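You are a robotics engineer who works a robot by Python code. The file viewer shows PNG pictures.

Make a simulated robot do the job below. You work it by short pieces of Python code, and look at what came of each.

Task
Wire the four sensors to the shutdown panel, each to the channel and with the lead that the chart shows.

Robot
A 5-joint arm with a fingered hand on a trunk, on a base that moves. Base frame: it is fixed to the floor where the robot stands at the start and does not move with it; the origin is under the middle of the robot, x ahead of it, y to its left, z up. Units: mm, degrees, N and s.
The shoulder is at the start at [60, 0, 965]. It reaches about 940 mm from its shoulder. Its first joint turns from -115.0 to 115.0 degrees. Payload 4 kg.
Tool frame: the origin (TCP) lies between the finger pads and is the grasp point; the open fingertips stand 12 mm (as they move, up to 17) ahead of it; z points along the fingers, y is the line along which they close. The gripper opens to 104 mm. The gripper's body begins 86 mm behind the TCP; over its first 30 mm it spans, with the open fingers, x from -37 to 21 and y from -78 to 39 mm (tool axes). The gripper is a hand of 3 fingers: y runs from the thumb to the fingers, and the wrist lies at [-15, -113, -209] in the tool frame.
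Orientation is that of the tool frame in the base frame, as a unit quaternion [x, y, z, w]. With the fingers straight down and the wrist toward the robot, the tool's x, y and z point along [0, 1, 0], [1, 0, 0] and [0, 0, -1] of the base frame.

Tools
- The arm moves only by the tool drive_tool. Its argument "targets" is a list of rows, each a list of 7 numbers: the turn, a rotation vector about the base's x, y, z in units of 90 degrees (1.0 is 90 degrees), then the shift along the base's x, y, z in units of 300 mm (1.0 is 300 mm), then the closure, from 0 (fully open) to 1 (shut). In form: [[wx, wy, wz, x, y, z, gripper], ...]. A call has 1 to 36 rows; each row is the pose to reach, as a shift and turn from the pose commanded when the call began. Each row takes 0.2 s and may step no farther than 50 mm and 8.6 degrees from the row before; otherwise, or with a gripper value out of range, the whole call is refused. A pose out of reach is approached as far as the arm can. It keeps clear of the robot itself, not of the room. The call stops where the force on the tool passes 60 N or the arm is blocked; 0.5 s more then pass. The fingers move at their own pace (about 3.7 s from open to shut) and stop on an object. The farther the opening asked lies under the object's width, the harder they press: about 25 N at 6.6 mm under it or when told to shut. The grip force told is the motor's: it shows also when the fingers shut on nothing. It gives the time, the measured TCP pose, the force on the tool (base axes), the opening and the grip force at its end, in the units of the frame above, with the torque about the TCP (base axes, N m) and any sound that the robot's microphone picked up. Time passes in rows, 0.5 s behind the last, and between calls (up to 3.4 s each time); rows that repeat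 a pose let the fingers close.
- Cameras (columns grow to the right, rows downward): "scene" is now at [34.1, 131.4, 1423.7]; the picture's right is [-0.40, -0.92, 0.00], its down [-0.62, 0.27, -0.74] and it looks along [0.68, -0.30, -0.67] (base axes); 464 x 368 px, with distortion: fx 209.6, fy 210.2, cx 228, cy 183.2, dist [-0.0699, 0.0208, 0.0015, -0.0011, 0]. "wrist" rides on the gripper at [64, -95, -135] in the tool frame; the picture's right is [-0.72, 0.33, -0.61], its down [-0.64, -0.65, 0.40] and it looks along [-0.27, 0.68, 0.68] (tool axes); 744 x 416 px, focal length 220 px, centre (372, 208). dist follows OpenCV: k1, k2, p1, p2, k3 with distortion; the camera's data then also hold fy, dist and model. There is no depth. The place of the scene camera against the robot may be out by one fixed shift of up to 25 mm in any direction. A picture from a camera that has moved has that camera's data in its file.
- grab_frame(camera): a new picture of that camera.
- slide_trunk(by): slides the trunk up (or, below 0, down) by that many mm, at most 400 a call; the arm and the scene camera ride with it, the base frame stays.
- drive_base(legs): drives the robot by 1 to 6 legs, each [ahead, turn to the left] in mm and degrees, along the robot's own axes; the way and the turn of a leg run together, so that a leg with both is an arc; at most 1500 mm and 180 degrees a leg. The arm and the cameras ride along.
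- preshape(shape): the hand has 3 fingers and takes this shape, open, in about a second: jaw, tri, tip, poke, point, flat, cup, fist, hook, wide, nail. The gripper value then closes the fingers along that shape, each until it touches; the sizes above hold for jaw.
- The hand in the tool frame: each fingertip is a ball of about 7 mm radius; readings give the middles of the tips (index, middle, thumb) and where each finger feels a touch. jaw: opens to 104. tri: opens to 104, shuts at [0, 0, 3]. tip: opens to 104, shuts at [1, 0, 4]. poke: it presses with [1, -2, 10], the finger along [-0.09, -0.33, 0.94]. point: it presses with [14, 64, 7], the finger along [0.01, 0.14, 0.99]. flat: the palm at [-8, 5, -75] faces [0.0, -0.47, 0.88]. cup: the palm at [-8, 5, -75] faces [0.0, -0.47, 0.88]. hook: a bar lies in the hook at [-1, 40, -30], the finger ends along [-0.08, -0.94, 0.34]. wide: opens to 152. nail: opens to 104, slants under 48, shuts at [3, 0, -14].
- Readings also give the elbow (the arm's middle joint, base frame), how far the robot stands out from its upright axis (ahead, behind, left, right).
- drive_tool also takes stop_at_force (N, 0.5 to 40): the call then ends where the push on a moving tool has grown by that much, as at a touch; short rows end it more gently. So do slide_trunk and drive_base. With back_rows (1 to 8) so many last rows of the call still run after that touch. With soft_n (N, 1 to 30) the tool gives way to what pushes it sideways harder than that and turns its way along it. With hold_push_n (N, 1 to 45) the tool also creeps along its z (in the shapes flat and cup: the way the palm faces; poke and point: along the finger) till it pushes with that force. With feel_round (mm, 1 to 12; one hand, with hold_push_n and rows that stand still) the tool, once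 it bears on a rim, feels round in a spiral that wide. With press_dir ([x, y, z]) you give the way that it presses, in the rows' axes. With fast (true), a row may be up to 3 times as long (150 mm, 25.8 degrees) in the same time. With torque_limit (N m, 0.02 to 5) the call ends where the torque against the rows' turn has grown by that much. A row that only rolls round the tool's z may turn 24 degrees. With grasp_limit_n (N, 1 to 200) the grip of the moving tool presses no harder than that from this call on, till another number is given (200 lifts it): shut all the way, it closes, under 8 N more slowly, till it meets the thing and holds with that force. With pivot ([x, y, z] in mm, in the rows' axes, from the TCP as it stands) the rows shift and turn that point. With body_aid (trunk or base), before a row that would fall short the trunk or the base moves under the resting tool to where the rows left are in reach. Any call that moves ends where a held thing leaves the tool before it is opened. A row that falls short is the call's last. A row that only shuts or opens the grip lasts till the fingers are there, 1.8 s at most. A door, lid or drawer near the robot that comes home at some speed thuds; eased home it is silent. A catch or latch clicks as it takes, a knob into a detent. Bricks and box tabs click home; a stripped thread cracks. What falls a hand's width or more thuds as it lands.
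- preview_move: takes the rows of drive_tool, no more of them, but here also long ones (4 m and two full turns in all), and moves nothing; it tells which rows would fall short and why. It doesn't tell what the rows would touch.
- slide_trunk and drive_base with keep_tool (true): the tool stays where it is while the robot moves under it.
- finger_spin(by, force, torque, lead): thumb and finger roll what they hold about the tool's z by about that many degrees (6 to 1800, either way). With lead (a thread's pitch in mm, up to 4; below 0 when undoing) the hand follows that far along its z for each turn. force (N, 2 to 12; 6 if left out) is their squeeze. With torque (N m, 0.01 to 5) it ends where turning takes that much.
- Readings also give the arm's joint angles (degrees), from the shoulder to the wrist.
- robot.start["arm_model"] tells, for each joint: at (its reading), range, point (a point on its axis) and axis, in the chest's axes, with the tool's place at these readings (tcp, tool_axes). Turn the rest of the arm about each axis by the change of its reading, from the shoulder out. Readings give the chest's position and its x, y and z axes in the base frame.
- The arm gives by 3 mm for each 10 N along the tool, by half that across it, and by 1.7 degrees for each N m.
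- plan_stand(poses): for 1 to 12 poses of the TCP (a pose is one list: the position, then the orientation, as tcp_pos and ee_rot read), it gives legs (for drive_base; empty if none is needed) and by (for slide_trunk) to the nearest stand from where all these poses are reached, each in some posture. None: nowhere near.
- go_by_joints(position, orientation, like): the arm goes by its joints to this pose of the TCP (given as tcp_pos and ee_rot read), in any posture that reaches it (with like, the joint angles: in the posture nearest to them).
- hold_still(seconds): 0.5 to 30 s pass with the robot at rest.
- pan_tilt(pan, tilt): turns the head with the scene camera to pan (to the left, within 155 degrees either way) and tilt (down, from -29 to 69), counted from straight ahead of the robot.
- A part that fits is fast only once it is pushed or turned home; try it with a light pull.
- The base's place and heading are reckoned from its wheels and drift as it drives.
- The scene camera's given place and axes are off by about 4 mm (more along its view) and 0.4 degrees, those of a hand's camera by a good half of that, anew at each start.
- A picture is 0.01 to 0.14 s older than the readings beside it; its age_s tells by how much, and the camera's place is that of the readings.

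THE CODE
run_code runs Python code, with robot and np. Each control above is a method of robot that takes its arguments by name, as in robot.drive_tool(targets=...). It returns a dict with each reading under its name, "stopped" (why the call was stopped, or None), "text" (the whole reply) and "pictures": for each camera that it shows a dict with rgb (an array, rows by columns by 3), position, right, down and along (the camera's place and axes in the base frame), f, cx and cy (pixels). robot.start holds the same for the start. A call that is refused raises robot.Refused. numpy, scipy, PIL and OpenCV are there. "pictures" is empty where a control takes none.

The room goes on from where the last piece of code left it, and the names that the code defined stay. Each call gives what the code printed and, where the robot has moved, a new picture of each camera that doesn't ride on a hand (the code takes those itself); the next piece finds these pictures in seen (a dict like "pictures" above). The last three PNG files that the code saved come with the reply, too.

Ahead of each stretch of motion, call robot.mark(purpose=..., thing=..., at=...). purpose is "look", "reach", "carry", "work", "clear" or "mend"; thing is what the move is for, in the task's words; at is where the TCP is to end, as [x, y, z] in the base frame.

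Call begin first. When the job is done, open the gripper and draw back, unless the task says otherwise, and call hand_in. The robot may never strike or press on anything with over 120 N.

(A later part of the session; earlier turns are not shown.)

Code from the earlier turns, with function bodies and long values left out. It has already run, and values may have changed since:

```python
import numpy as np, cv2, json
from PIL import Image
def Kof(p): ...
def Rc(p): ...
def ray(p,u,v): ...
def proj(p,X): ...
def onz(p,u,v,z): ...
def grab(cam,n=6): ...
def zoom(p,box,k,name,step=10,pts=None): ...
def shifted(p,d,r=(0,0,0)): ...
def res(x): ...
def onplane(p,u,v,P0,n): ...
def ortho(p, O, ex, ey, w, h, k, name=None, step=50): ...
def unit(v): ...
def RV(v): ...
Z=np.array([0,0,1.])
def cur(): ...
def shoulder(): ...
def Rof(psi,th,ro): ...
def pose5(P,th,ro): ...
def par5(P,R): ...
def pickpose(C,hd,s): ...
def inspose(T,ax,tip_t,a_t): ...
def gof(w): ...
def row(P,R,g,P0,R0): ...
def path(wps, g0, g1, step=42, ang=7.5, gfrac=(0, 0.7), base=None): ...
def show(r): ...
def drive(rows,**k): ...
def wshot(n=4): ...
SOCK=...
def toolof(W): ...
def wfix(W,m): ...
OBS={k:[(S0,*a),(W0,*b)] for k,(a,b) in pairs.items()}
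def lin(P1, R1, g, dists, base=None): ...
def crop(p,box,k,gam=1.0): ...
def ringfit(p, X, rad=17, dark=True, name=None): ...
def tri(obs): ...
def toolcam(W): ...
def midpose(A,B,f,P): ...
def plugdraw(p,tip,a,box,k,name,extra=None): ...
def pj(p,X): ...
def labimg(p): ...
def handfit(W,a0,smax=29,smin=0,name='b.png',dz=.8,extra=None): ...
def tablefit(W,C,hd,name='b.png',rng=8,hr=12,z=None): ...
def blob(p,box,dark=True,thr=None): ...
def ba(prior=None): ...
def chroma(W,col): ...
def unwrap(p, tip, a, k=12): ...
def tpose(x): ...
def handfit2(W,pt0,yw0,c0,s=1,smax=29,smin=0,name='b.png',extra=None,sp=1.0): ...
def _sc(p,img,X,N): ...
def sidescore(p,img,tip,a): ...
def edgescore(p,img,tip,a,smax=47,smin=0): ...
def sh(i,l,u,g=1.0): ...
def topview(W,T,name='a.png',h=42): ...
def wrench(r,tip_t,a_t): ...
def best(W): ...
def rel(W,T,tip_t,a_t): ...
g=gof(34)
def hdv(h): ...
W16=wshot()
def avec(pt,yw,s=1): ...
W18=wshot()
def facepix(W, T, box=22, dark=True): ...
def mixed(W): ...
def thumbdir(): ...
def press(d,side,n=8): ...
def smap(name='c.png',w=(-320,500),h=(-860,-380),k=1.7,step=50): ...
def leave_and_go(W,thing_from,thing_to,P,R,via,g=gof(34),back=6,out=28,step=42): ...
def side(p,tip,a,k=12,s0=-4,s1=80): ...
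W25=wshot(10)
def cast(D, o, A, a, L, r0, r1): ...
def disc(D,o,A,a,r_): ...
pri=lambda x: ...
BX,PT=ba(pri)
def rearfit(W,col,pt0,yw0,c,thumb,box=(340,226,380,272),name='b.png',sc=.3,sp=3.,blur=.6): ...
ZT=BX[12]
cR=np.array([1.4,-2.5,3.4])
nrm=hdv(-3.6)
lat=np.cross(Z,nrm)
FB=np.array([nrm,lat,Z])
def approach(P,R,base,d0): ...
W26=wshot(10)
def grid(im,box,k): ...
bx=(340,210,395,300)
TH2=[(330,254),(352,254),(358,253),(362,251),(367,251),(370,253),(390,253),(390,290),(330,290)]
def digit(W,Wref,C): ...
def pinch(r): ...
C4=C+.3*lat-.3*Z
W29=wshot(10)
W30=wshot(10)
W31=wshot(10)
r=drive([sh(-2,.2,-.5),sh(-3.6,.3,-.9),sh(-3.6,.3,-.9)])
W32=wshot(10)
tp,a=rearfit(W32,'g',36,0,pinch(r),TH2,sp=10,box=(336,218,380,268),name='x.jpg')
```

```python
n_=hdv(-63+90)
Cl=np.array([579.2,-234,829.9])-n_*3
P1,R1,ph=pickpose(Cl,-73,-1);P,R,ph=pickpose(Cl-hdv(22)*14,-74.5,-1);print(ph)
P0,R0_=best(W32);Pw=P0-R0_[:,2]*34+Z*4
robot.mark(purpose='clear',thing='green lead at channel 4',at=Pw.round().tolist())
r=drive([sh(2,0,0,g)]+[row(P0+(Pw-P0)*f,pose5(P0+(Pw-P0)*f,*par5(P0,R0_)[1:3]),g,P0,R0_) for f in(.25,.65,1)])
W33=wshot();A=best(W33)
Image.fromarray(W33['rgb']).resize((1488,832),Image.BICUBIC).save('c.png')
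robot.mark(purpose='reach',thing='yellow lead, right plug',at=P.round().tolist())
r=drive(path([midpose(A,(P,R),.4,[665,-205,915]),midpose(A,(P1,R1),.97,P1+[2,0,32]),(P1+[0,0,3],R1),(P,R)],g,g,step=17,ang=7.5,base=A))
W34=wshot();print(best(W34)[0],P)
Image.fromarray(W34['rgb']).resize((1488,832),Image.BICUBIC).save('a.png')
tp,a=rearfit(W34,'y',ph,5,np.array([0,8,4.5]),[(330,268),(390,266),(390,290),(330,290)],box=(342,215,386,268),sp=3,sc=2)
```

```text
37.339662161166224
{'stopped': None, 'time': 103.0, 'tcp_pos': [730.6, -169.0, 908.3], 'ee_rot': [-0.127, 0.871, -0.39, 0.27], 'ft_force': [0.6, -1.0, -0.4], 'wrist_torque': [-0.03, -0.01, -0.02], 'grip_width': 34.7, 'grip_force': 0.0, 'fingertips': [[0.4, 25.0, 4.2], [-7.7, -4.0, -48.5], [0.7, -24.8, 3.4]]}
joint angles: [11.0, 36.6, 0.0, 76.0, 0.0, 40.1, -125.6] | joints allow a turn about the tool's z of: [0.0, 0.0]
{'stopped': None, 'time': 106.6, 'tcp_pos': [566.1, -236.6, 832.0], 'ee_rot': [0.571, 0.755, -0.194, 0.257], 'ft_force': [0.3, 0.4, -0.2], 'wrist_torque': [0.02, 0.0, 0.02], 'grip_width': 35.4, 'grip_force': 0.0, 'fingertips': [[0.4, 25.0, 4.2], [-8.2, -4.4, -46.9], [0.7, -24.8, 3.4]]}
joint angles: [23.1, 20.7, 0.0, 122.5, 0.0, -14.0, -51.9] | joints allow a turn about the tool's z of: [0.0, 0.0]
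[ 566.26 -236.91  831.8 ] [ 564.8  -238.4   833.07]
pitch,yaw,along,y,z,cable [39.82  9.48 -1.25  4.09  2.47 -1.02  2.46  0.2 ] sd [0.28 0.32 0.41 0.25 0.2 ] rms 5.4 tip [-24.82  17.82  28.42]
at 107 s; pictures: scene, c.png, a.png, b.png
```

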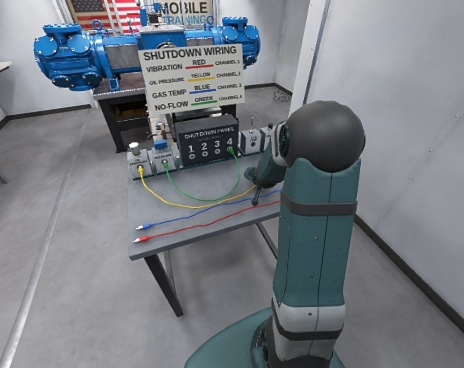

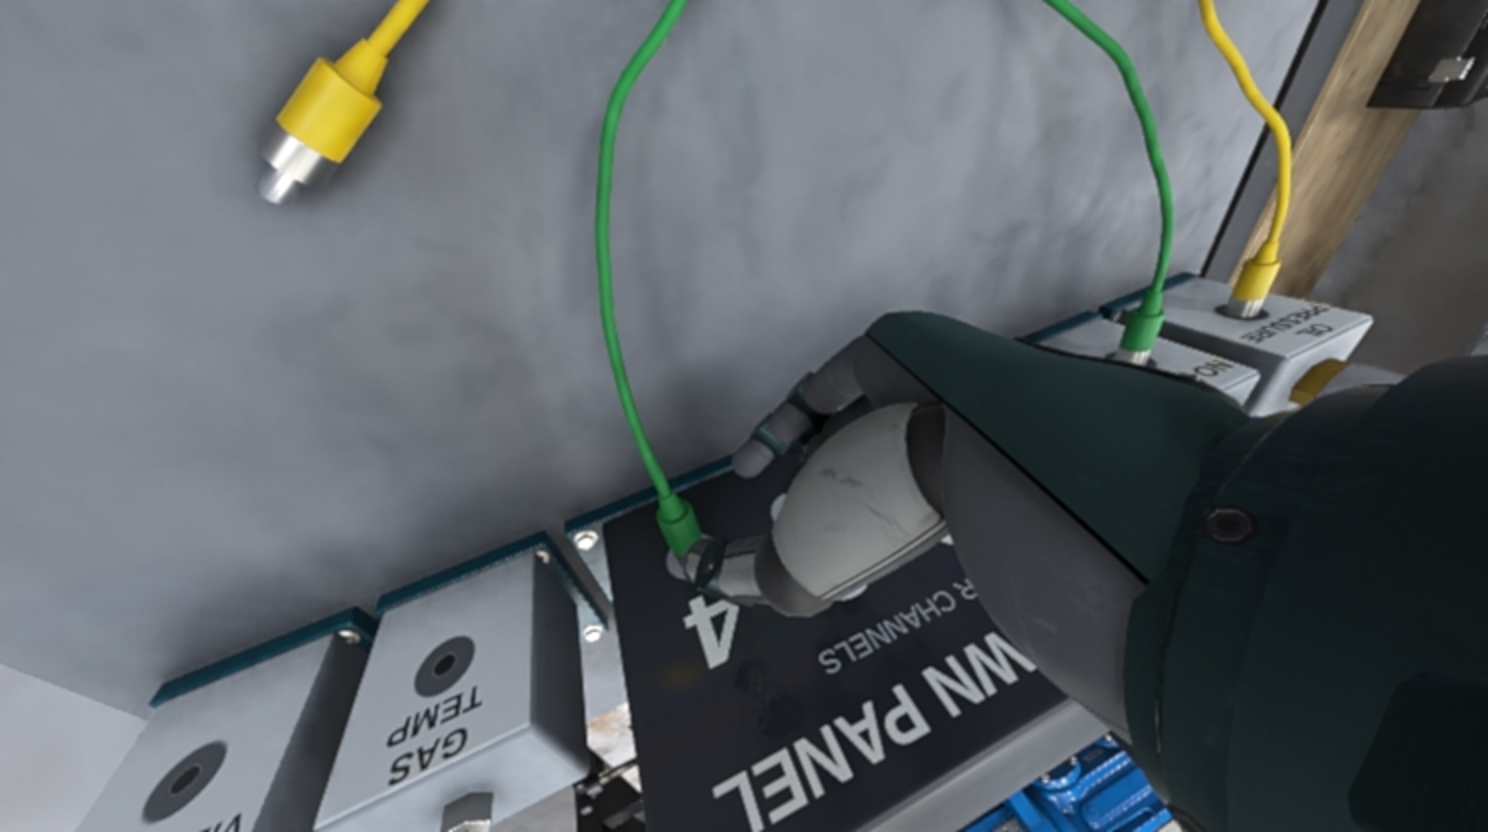

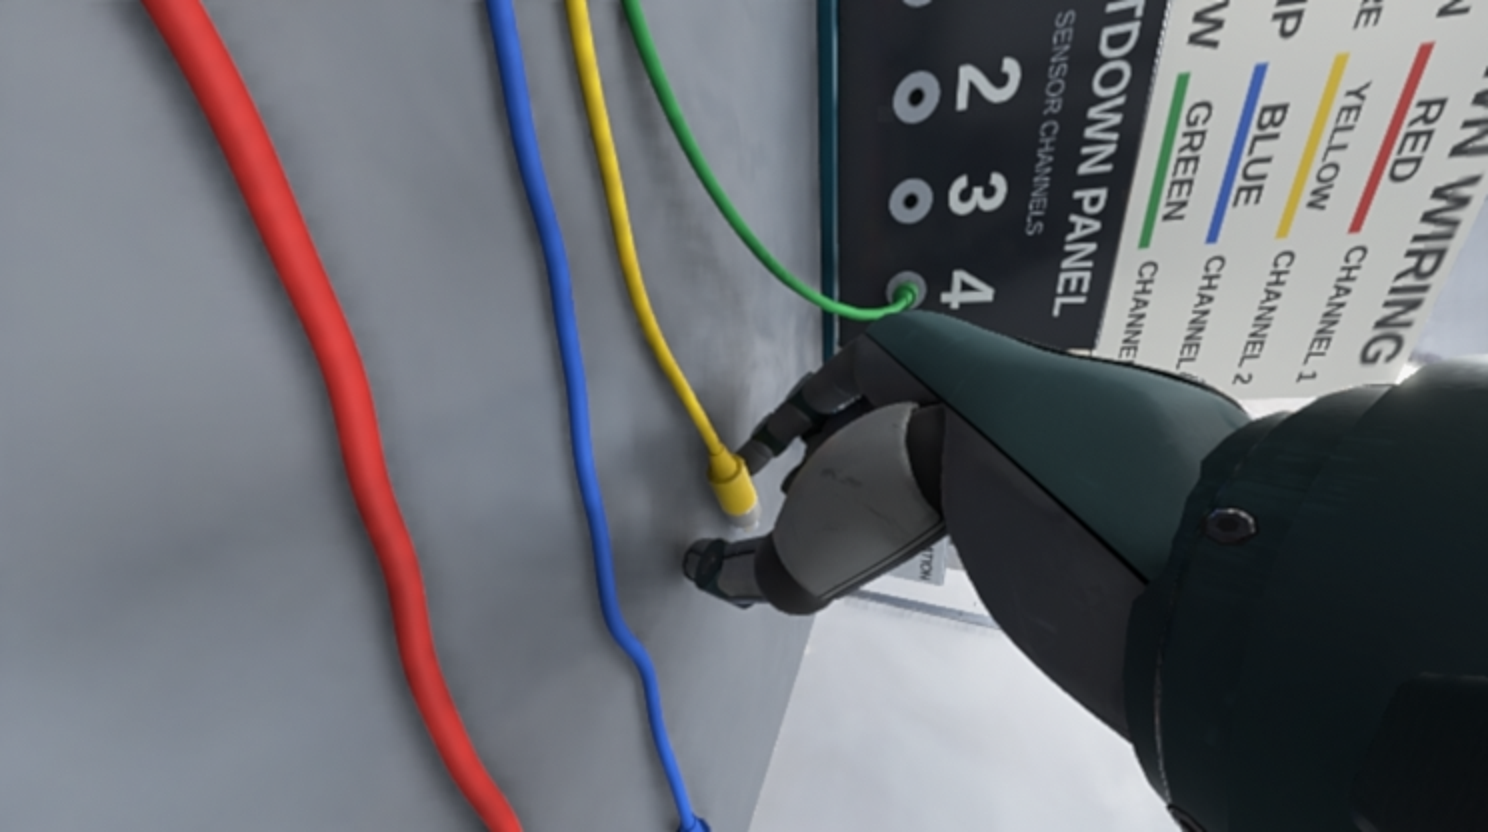

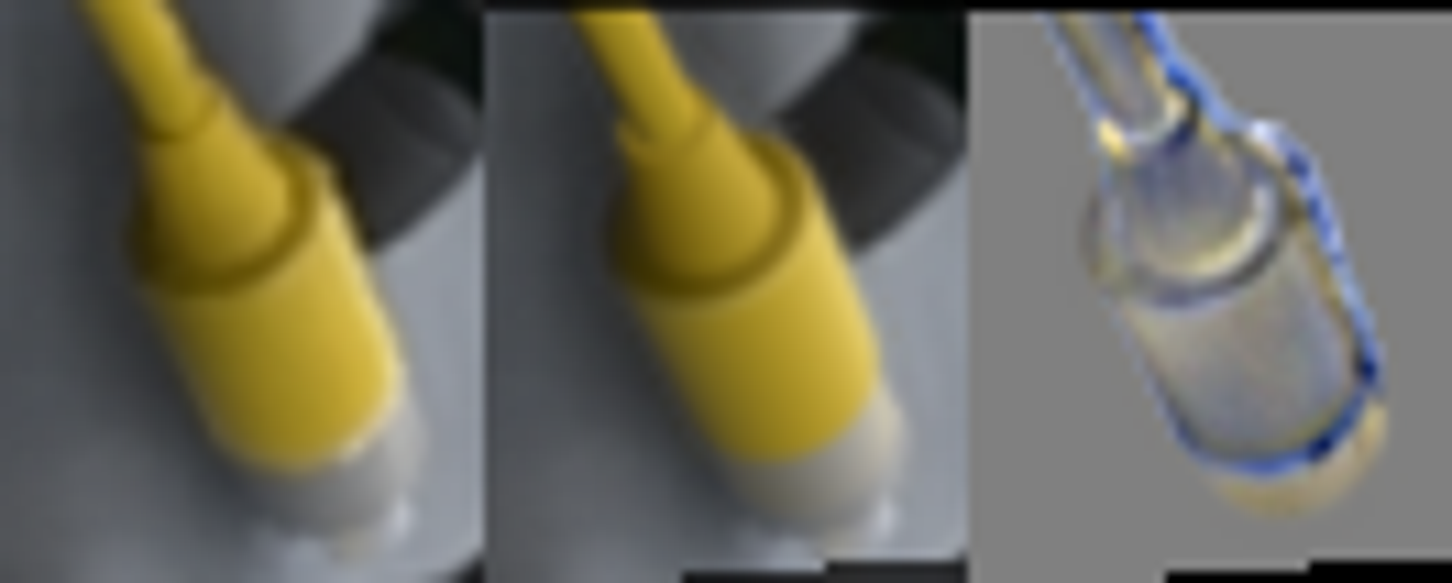

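```python
xy=tablefit(W34,[574,-236],-68,name='b.png',rng=5,hr=8)
Pc,Rc_=toolof(W34);ci=Rc_.T@([xy[0],xy[1],ZT+8]-Pc);print('plug in hand',ci,Rc_.T@hdv(xy[2]))
tp,a=rearfit(W34,'y',ph,5,ci,[(330,268),(390,266),(390,290),(330,290)],box=(342,215,386,268),sp=.1,sc=.1,name='a.png')
p=wfix(W34,BX[6:12])
for k_ in('c2','c3','c4'):
    c=ringfit(p,PT[k_],20,False);print(k_,c)
    if k_!='c4': OBS[k_].append((W34,*c[2]))
for k_ in('gas','vib'):
    c=ringfit(wfix(W33,BX[6:12]),PT[k_],20);print(k_,c);OBS[k_].append((W33,*c[2]))
BX2,PT2=ba(pri)
for k in SOCK: print(k,PT2[k])
```

```text
tablefit [ 574.14 -232.44  -65.69] -404.42872092334636
plug in hand [4.15 8.72 1.3 ] [-0.78  0.15  0.6 ]
pitch,yaw,along,y,z,cable [37.47  6.68 -0.16  0.02  0.07 -0.81  2.11 -0.19] sd [0.09 0.3  0.16 0.08 0.07] rms 4.8 tip [-24.06  12.91  23.01]
c2 (array([785.24, -79.78, 881.46]), np.float64(13.292104070123951), array([457.57,  48.36]))
c3 (array([ 781.59, -137.53,  881.44]), np.float64(13.3592940085533), array([454.82, 100.23]))
c4 (array([ 778.02, -195.01,  881.51]), np.float64(13.268801193708814), array([452.51, 144.95]))
gas (array([ 770.57, -313.3 ,  882.05]), np.float64(12.683955854137514), array([222.12, 332.07]))
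vib (array([ 764.38, -412.49,  882.17]), np.float64(12.692376966215363), array([ 92.66, 389.43]))
scene [  2.21   4.57 -16.94  -0.1    0.03   0.09] wrist [ 0.46 -1.25  0.39 -0.03  0.12 -0.01] table,sockz,face,ang,dpanel [820.03 882.41 788.66  -3.61   0.02] sd [0.48 0.62 0.69 0.1  0.11 0.1  0.49 0.71 0.59 0.14 0.54] max res 1.7725521521934469
[[-0.   -0.01  0.02 -0.02 -0.02 -0.02]
 [ 0.04  0.03  0.02  0.01 -0.02  0.02]
 [ 0.14 -0.23  0.13 -0.13 -0.16 -0.05]
 [-0.04  0.1   0.04  0.04 -0.02  0.01]
 [-0.14 -0.03 -0.07 -0.04  0.07  0.04]
 [-0.08  0.18 -0.12  0.11  0.11  0.09]
 [ 0.15 -0.   -0.03  0.01 -0.06 -0.01]
 [-0.14 -0.16 -0.13 -0.07  0.16 -0.11]
 [-0.    0.03  0.11  0.01 -0.11  0.02]
 [-0.15  0.71  0.07  0.08 -0.04  0.06]
 [ 0.22 -0.28 -0.04 -0.04  0.06  0.01]]
oil [802.56 196.32 882.37]
nf [796.38  96.86 882.49]
c1 [788.94 -20.63 882.39]
c2 [785.24 -79.59 882.4 ]
c3 [ 781.56 -137.38  882.38]
c4 [ 777.93 -195.49  882.44]
gas [ 770.45 -312.91  882.39]
vib [ 764.28 -411.92  882.42]
at 107 s; pictures: b.png, a.png
```

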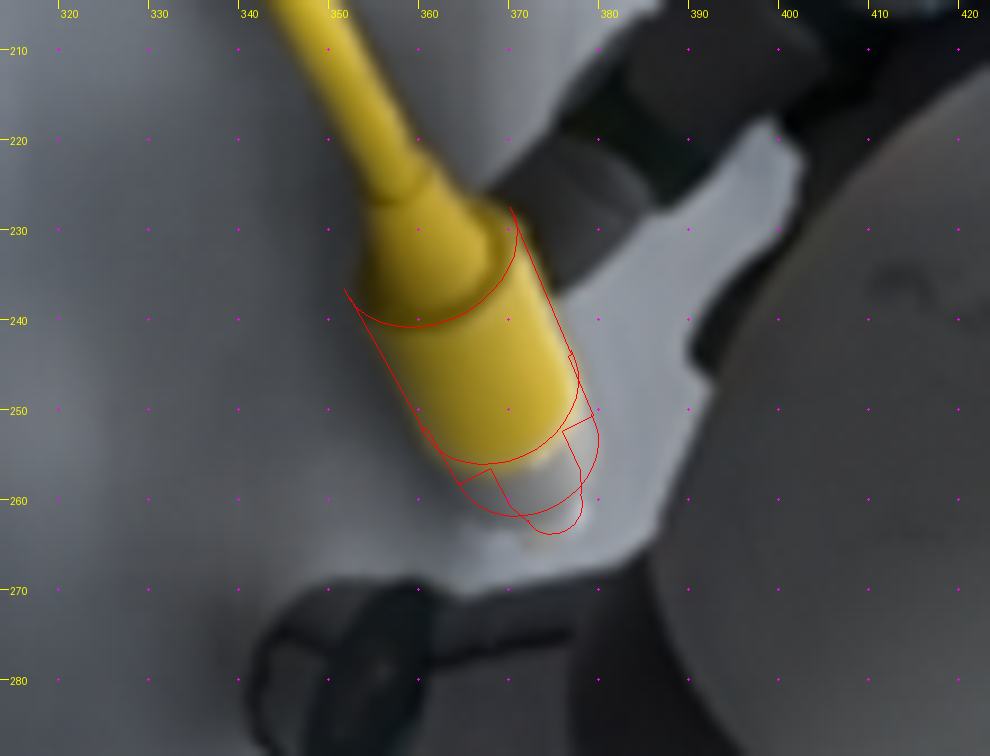

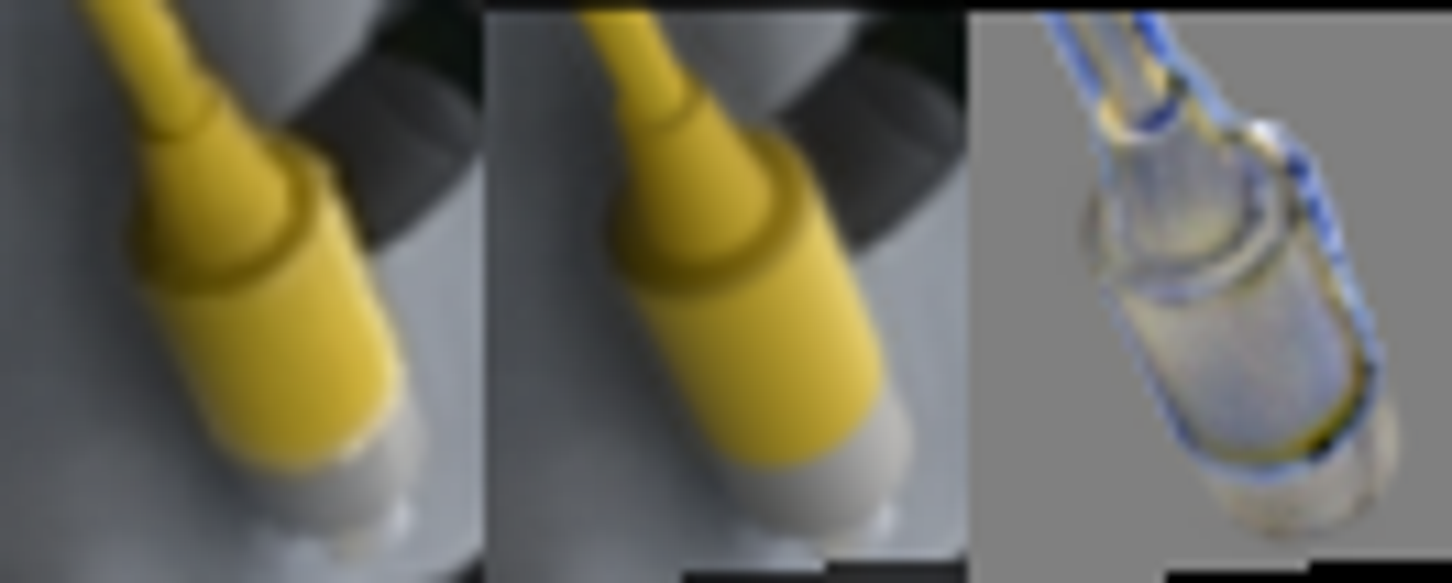

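```python
PT.update(PT2)
r=drive([[0,0,0,*(-1.5*hdv(-74)/300),1.0]])
W35=wshot(10)
tp,a=rearfit(W35,'y',ph,5,pinch(r),TH2,sp=3,box=(340,222,380,268));Pc,Rc_=best(W35);print(Pc+Rc_@(tp-35.3*a),Rc_@a)
Image.fromarray(np.hstack([grid(crop(W,bx,10,.55),bx,10) for W in(W34,W35)])).save('a.png')
```

```text
{'stopped': None, 'time': 107.2, 'tcp_pos': [565.3, -235.5, 832.4], 'ee_rot': [0.571, 0.755, -0.194, 0.257], 'ft_force': [-1.2, 0.4, -0.5], 'wrist_torque': [-0.01, 0.0, -0.01], 'grip_width': 23.1, 'grip_force': 0.1, 'fingertips': [[-0.4, 17.9, 4.9], [-8.2, -4.4, -46.9], [-0.4, -20.1, 3.2]]}
joint angles: [23.1, 20.6, 0.0, 122.7, 0.0, -14.1, -52.0] | joints allow a turn about the tool's z of: [0.0, 0.0]
pitch,yaw,along,y,z,cable [42.65  5.49 -6.94  0.48 -0.04 -3.7   3.41  0.2 ] sd [0.71 0.88 0.55 0.24 0.18] rms 6.9 tip [-21.7    2.16  23.61]
[ 562.87 -233.77  829.43] [ 0.36 -0.93 -0.09]
at 107 s; pictures: scene, b.png, a.png
```

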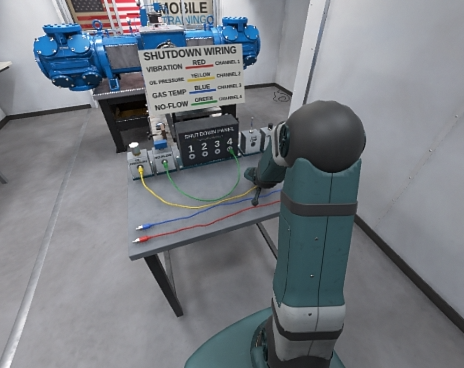

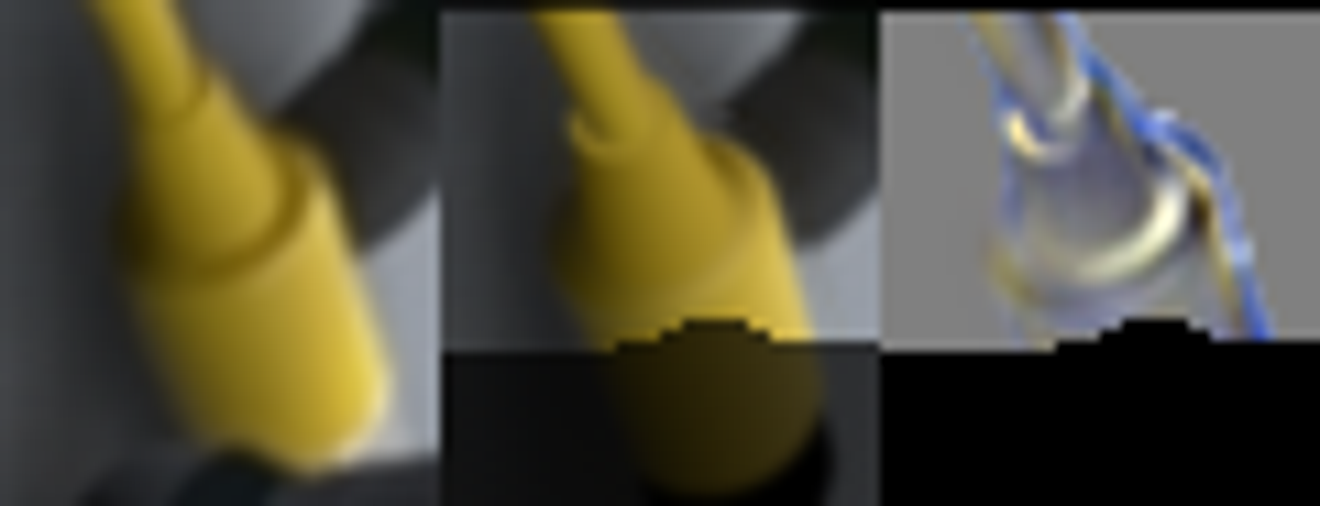

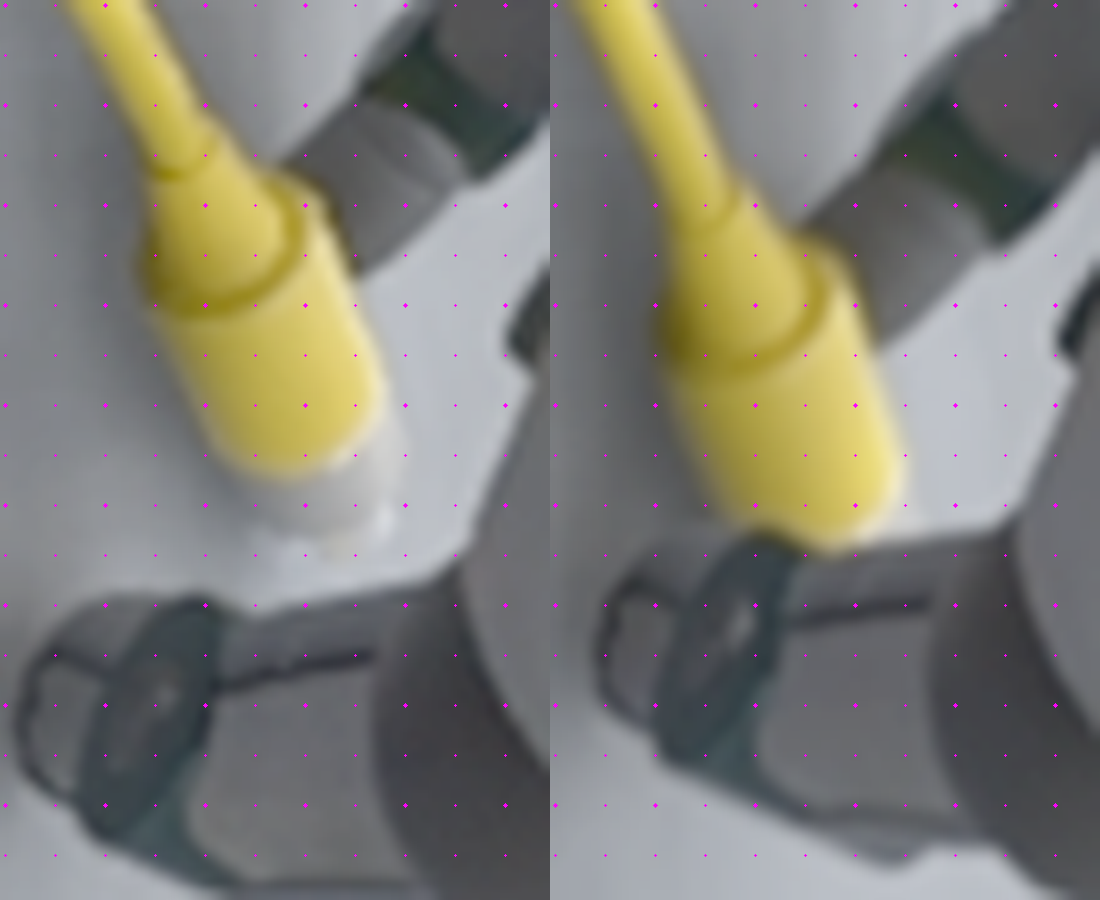

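```python
r=drive([[0,0,0,0,0,0,1.0]])
W35=wshot(10)
tp,a=rearfit(W35,'y',ph,5,pinch(r),TH2,sp=3,box=(340,222,380,268),name='c.png')
assert r['grip_force']>8 and 5<r['grip_width']<13
a_t=avec(37.3,2,-1);tip_t=cR+35*a_t
T=PT['c2'].copy()
P,R,t=inspose(T-nrm*9,nrm,tip_t,a_t);print(t)
robot.mark(purpose='carry',thing='yellow lead to channel 2',at=(P+nrm*9).round().tolist())
A=best(W35)
r=drive(path([midpose(A,(P,R),.05,A[0]+[3,12,35]),midpose(A,(P,R),.97,P-nrm*45+[0,-6,6]),(P,R)],1,1,step=24,ang=7,base=A))
W36=wshot(10)
Image.fromarray(W36['rgb']).resize((1488,832),Image.BICUBIC).save('a.png')
C2=ringfit(wfix(W34,BX[6:12]),PT['c2'],20,False)[0];T=digit(W36,W34,C2);print(T,ringfit(wfix(W36,BX[6:12]),PT['c2'],20,False))
tip_t,a_t=rearfit(W36,'y',37,0,pinch(r),TH2,sp=5,box=(340,222,380,268));rel(W36,T,tip_t,a_t)
Image.fromarray(np.hstack([grid(crop(W,bx,10,.55),bx,10) for W in(W35,W36)])).save('c.png')
```

```text
{'stopped': None, 'time': 108.2, 'tcp_pos': [565.2, -235.5, 832.3], 'ee_rot': [0.571, 0.755, -0.194, 0.257], 'ft_force': [0.7, 0.7, -0.4], 'wrist_torque': [-0.04, 0.02, -0.01], 'grip_width': 9.1, 'grip_force': 24.8, 'fingertips': [[0.7, 8.3, 4.4], [-7.8, -4.3, -51.2], [0.3, -13.5, 2.4]]}
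mean force: [-0.23, 0.08, 0.0] | touch: [[0.9, 6.2, 3.7], -, [-0.1, -9.1, 1.5]] | joint angles: [23.1, 20.6, 0.0, 122.7, 0.0, -14.0, -52.0] | joints allow a turn about the tool's z of: [0.0, 0.0]
pitch,yaw,along,y,z,cable [37.85  2.87 -2.57  0.18  0.7   0.85  1.17  0.05] sd [0.65 0.72 0.37 0.22 0.17] rms 8.7 tip [-25.49  -0.17  24.05]
42.15483396119669
{'stopped': None, 'time': 112.1, 'tcp_pos': [741.0, -70.4, 884.8], 'ee_rot': [-0.069, 0.885, -0.354, 0.294], 'ft_force': [1.2, 0.2, -0.9], 'wrist_torque': [0.03, -0.02, 0.03], 'grip_width': 8.6, 'grip_force': 25.2, 'fingertips': [[0.7, 8.3, 4.4], [-7.8, -2.9, -58.2], [0.3, -13.5, 2.4]]}
touch: [[0.9, 6.5, 4.2], -, [-1.1, -9.0, 2.7]] | joint angles: [2.7, 36.5, 0.0, 80.6, 0.0, 32.5, -111.6] | joints allow a turn about the tool's z of: [0.0, 0.0]
[785.23 -79.66 883.35] (array([785.12, -81.45, 884.73]), np.float64(11.641472241927326), array([370.08, 284.43]))
pitch,yaw,along,y,z,cable [36.18 -0.42 -4.09 -0.48  0.82 -0.49  1.94  0.12] sd [0.65 0.87 0.45 0.22 0.19] rms 4.3 tip [-25.07  -2.64  22.91]
cam tip-socket (in,left,up) [-10.98   0.77   2.18] axis deg [-1.33  2.56]
best tip-socket (in,left,up) [-11.01   1.12   2.  ] axis deg [-1.3   2.58]
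at 112 s; pictures: scene, a.png, b.png, c.png
```

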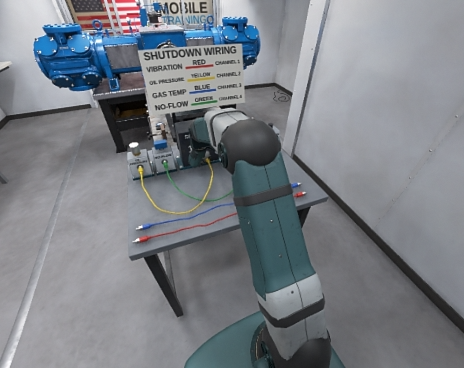

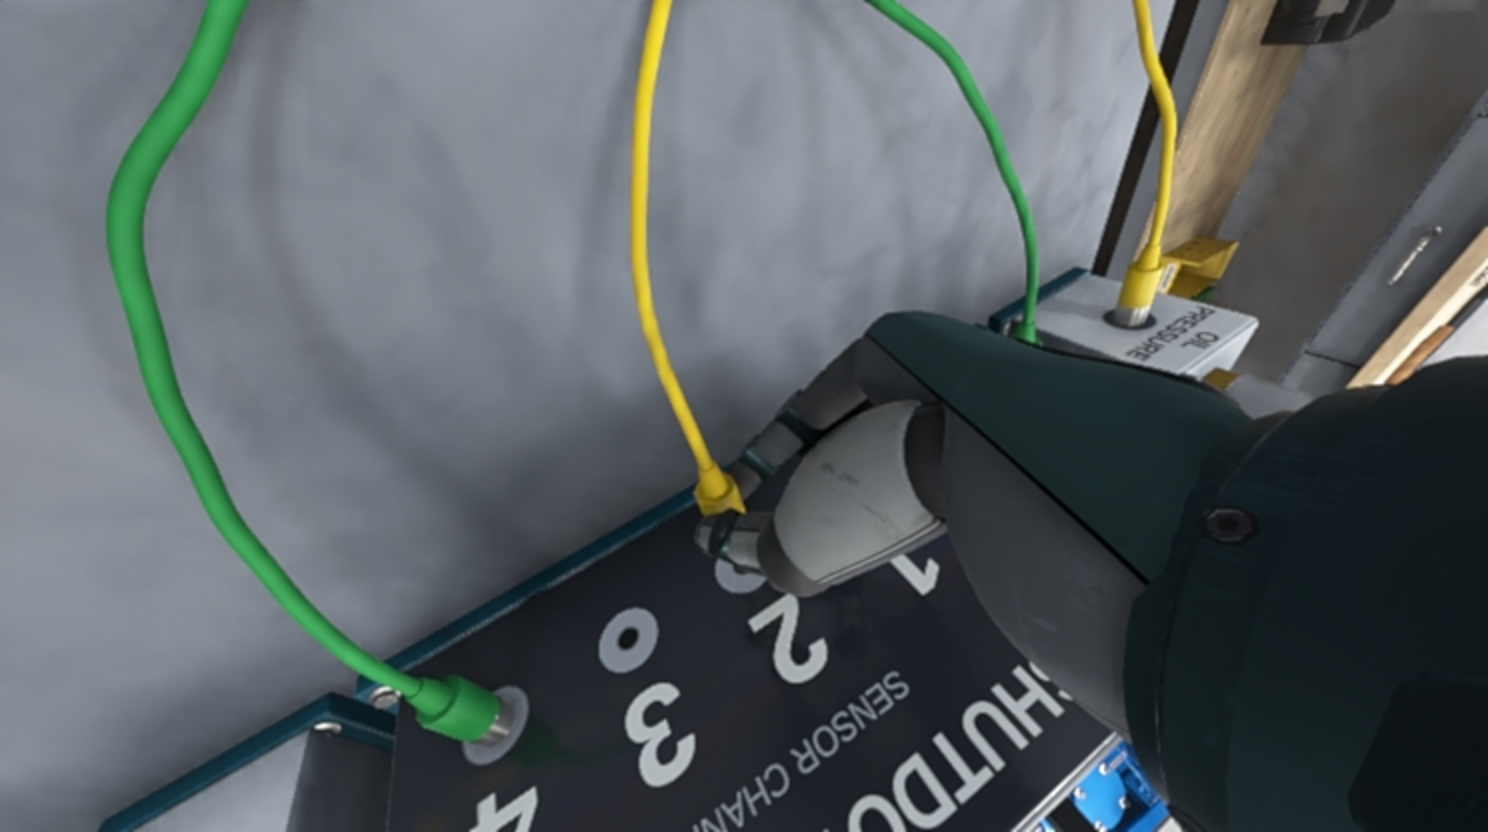

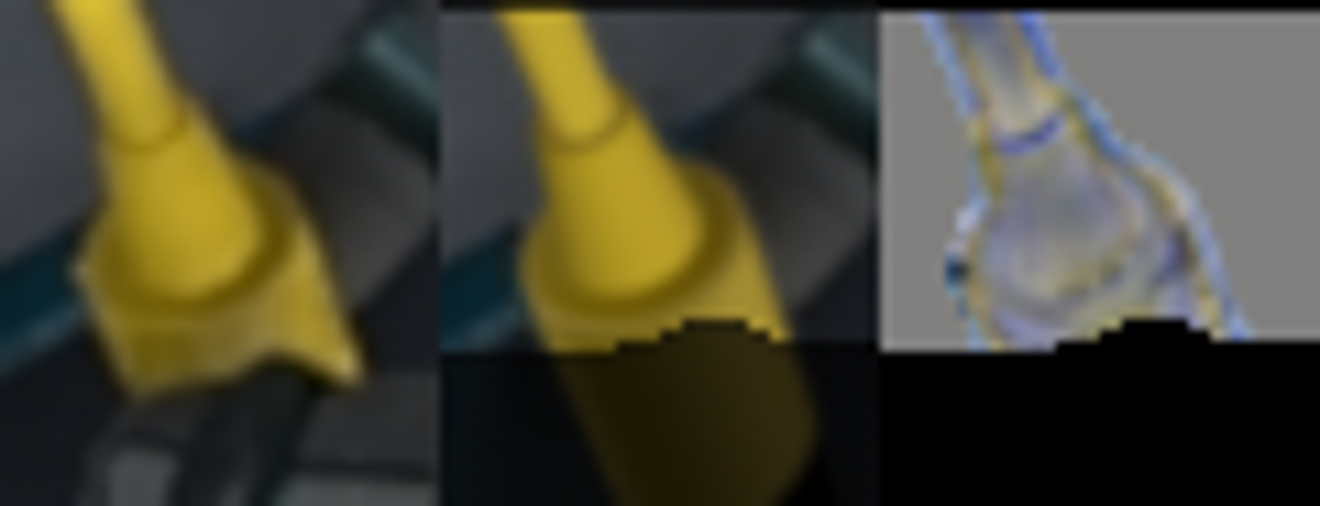

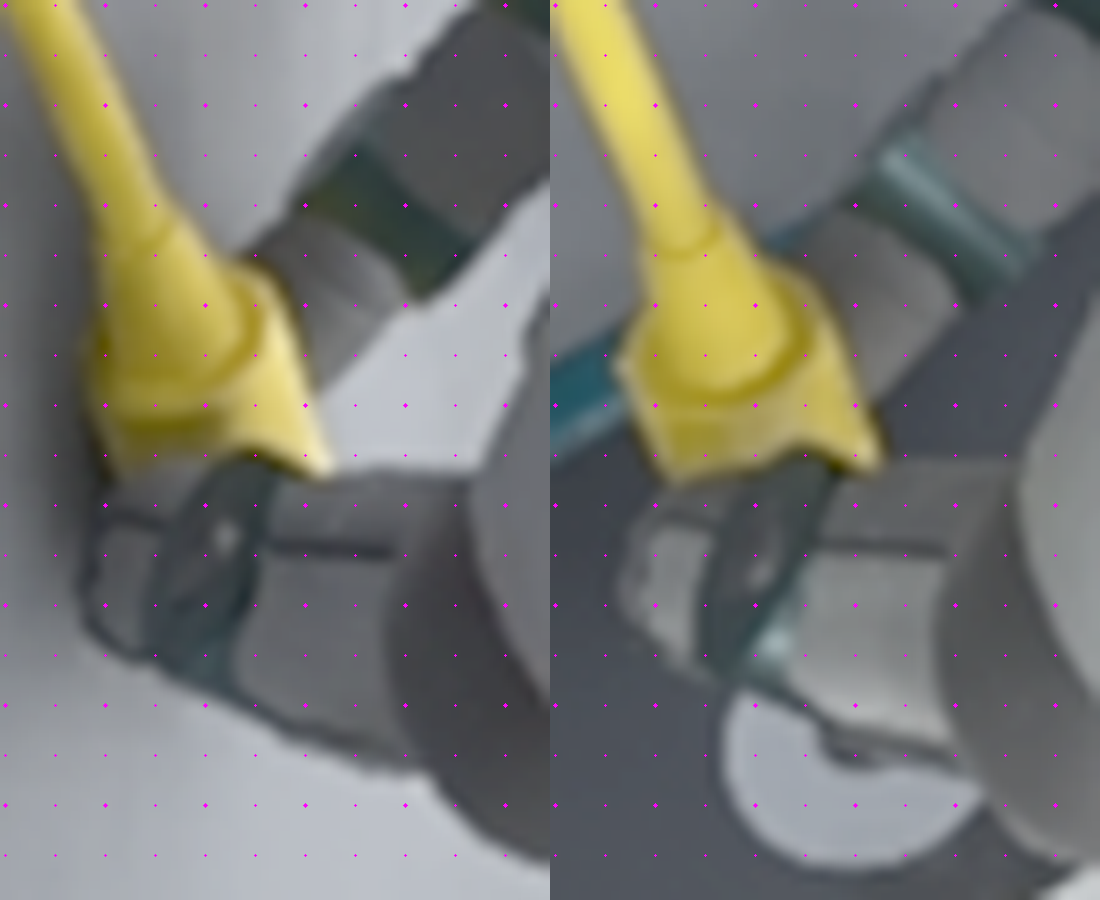

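```python
c3_=ringfit(wfix(W36,BX[6:12]),PT['c3'],20,False)[0];print(c3_+58.2*lat,T)
T=(T+c3_+58.2*lat)/2
P,R,t=inspose(T+.9*lat+1.3*Z,nrm+np.radians(1)*Z,tip_t,a_t);B=toolof(W36);print(FB@(P-B[0]))
robot.mark(purpose='work',thing='yellow lead into channel 2',at=(P+nrm*12).round().tolist())
r=drive(lin(P,R,1,[nrm*d for d in np.r_[-8.5,-6,-4,np.arange(-2.6,12,1.2)]],B),stop_at_force=4.5)
W37=wshot(10)
tp,a=rearfit(W37,'y',37,0,pinch(r),TH2,sp=5,box=(338,218,380,268));rel(W37,digit(W37,W36,T),tp,a);wrench(r,tp,a)
Image.fromarray(np.hstack([grid(crop(W,bx,10,.55),bx,10) for W in(W36,W37)])).save('c.png')
```

```text
[785.22 -79.21 883.44] [785.23 -79.66 883.35]
[10.86 -0.41  0.03]
{'stopped': "stopped in row 13: the force on the tool changed by as much as was asked; the commanded pose now lies on the row's line, as far along as the tool got", 'time': 115.1, 'tcp_pos': [756.0, -73.1, 885.2], 'ee_rot': [-0.089, 0.886, -0.356, 0.284], 'ft_force': [2.0, 0.2, -0.5], 'wrist_torque': [0.01, 0.02, 0.03], 'grip_width': 7.2, 'grip_force': 25.1, 'fingertips': [[0.7, 8.3, 4.4], [-7.8, -2.9, -58.2], [0.3, -13.5, 2.4]]}
touch: [[0.4, 6.5, 4.4], -, [-0.5, -8.7, 2.7]] | joint angles: [2.8, 39.8, 0.0, 74.3, 0.0, 37.3, -113.5] | joints allow a turn about the tool's z of: [0.0, 0.0] | stopped in row 13: the force on the tool changed by as much as was asked; the commanded pose now lies on the row's line, as far along as the tool got
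pitch,yaw,along,y,z,cable [34.83 -1.23 -3.74 -0.42  0.76  0.7   1.54  0.2 ] sd [0.59 0.82 0.42 0.22 0.19] rms 4.3 tip [-25.79  -2.96  22.5 ]
cam tip-socket (in,left,up) [3.59 0.29 2.57] axis deg [0.6  2.37]
best tip-socket (in,left,up) [4.09 0.86 2.91] axis deg [0.61 2.37]
F(in,left,up) [1.98 0.33 0.  ] M at pin [0.01 0.02 0.01]
at 115 s; pictures: scene, b.png, c.png
```

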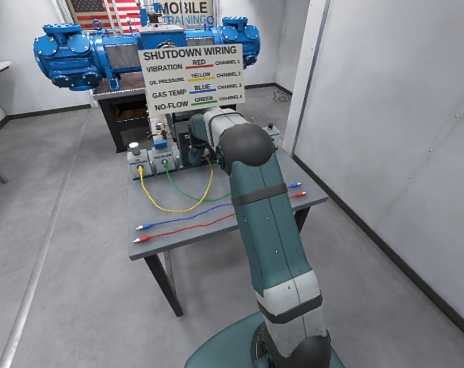

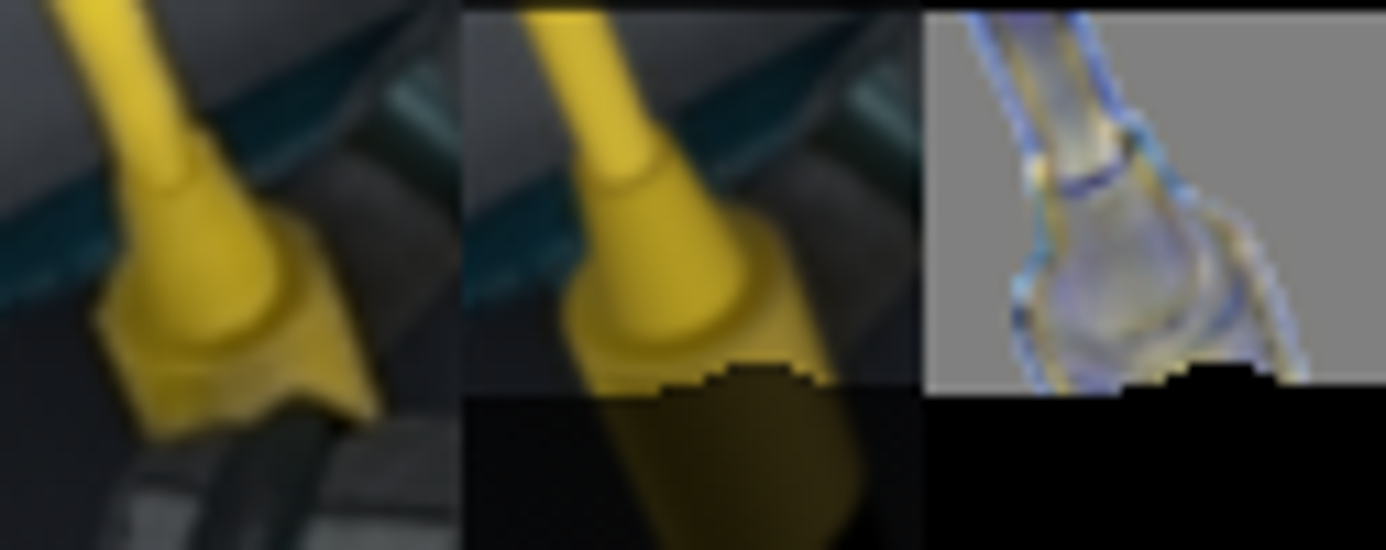

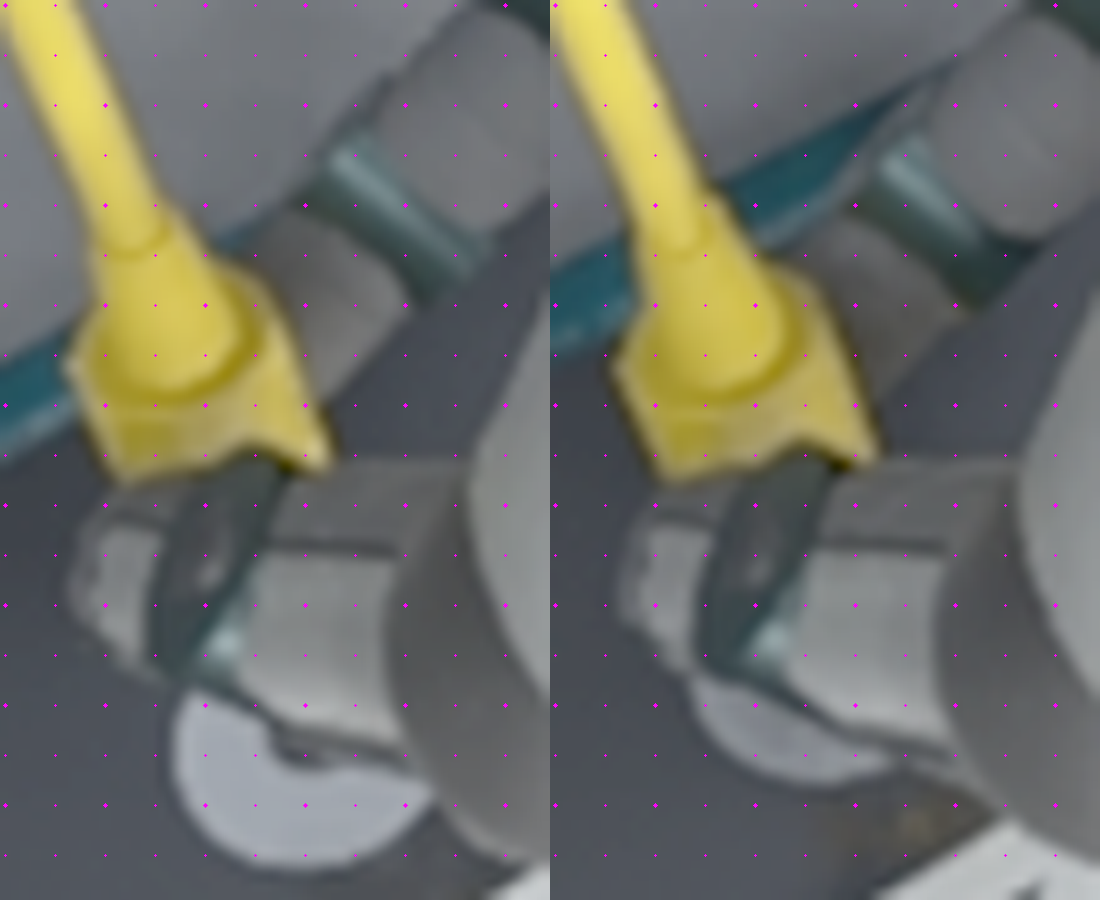

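```python
r=drive(press(18,1.6))
W38=wshot(10)
tp,a=rearfit(W38,'y',37,0,pinch(r),TH2,sp=5,box=(336,216,380,268));rel(W38,digit(W38,W36,T),tp,a);wrench(r,tp,a)
if 'snap' in r['text']:
    F=-(np.array(r['ft_force'])@nrm)
    r=drive(press(-(F+6)*.51,-1.6,4))
    W39=wshot(10)
    tp,a=rearfit(W39,'y',37,0,pinch(r),TH2,sp=5,box=(336,216,380,268));rel(W39,digit(W39,W36,T),tp,a);wrench(r,tp,a)
smap()
print(tablefit(W16,[535,219],85,name='a.png',rng=6,hr=8),tablefit(W18,[535,219],85,name='x.jpg',rng=6,hr=8),tablefit(W18,[487,234],85,name='x.jpg',rng=6,hr=8))
```

```text
{'stopped': None, 'time': 117.0, 'tcp_pos': [765.1, -72.9, 884.9], 'ee_rot': [-0.09, 0.888, -0.355, 0.279], 'ft_force': [-18.8, 2.6, 0.0], 'wrist_torque': [-0.02, 0.09, 0.02], 'grip_width': 7.9, 'grip_force': 24.8, 'fingertips': [[1.7, 8.7, 3.1], [-7.8, -2.9, -58.2], [3.3, -12.5, 1.4]]}
touch: [[2.6, 6.1, 3.7], -, [2.4, -8.5, 1.3]] | joint angles: [2.8, 42.4, 0.0, 69.8, 0.0, 39.9, -113.4] | joints allow a turn about the tool's z of: [0.0, 0.0] | heard: snap
pitch,yaw,along,y,z,cable [34.14 -3.21 -3.71 -0.57  0.89  0.74  1.    0.32] sd [0.52 0.68 0.35 0.23 0.19] rms 4.3 tip [-23.64  -3.92  21.18]
cam tip-socket (in,left,up) [11.49  0.28  2.79] axis deg [-0.52  3.64]
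best tip-socket (in,left,up) [11.31  0.6   2.81] axis deg [-0.48  3.61]
F(in,left,up) [-18.93   1.41   0.5 ] M at pin [-0.02  0.1   0.07]
{'stopped': None, 'time': 118.1, 'tcp_pos': [762.4, -72.8, 884.0], 'ee_rot': [-0.087, 0.886, -0.356, 0.283], 'ft_force': [3.3, 0.5, -0.3], 'wrist_torque': [0.03, 0.01, 0.03], 'grip_width': 7.7, 'grip_force': 24.3, 'fingertips': [[1.3, 8.9, 4.2], [-7.8, -2.9, -58.2], [0.3, -14.1, 1.9]]}
touch: [[0.6, 5.8, 4.0], -, [-0.1, -8.8, 2.2]] | joint angles: [2.8, 40.9, 0.0, 72.3, 0.0, 38.0, -113.5] | joints allow a turn about the tool's z of: [0.0, 0.0]
pitch,yaw,along,y,z,cable [34.39 -1.45 -3.88 -0.26  0.49  0.42  2.17  0.32] sd [0.52 0.73 0.39 0.22 0.19] rms 4.8 tip [-25.68  -3.12  21.6 ]
cam tip-socket (in,left,up) [10.5   0.98  2.65] axis deg [0.82 2.9 ]
best tip-socket (in,left,up) [10.4   1.09  2.13] axis deg [0.67 2.86]
F(in,left,up) [3.26 0.71 0.2 ] M at pin [ 0.03  0.02 -0.  ]
tablefit [536.25 218.03  89.36] -533.6054764854767
tablefit [535.46 219.13  84.65] -393.7066995439942
tablefit [488.54 233.7   83.96] -436.77936651729266
[536.25 218.03  89.36] [535.46 219.13  84.65] [488.54 233.7   83.96]
at 118 s; pictures: scene, b.png, c.png, a.png
```

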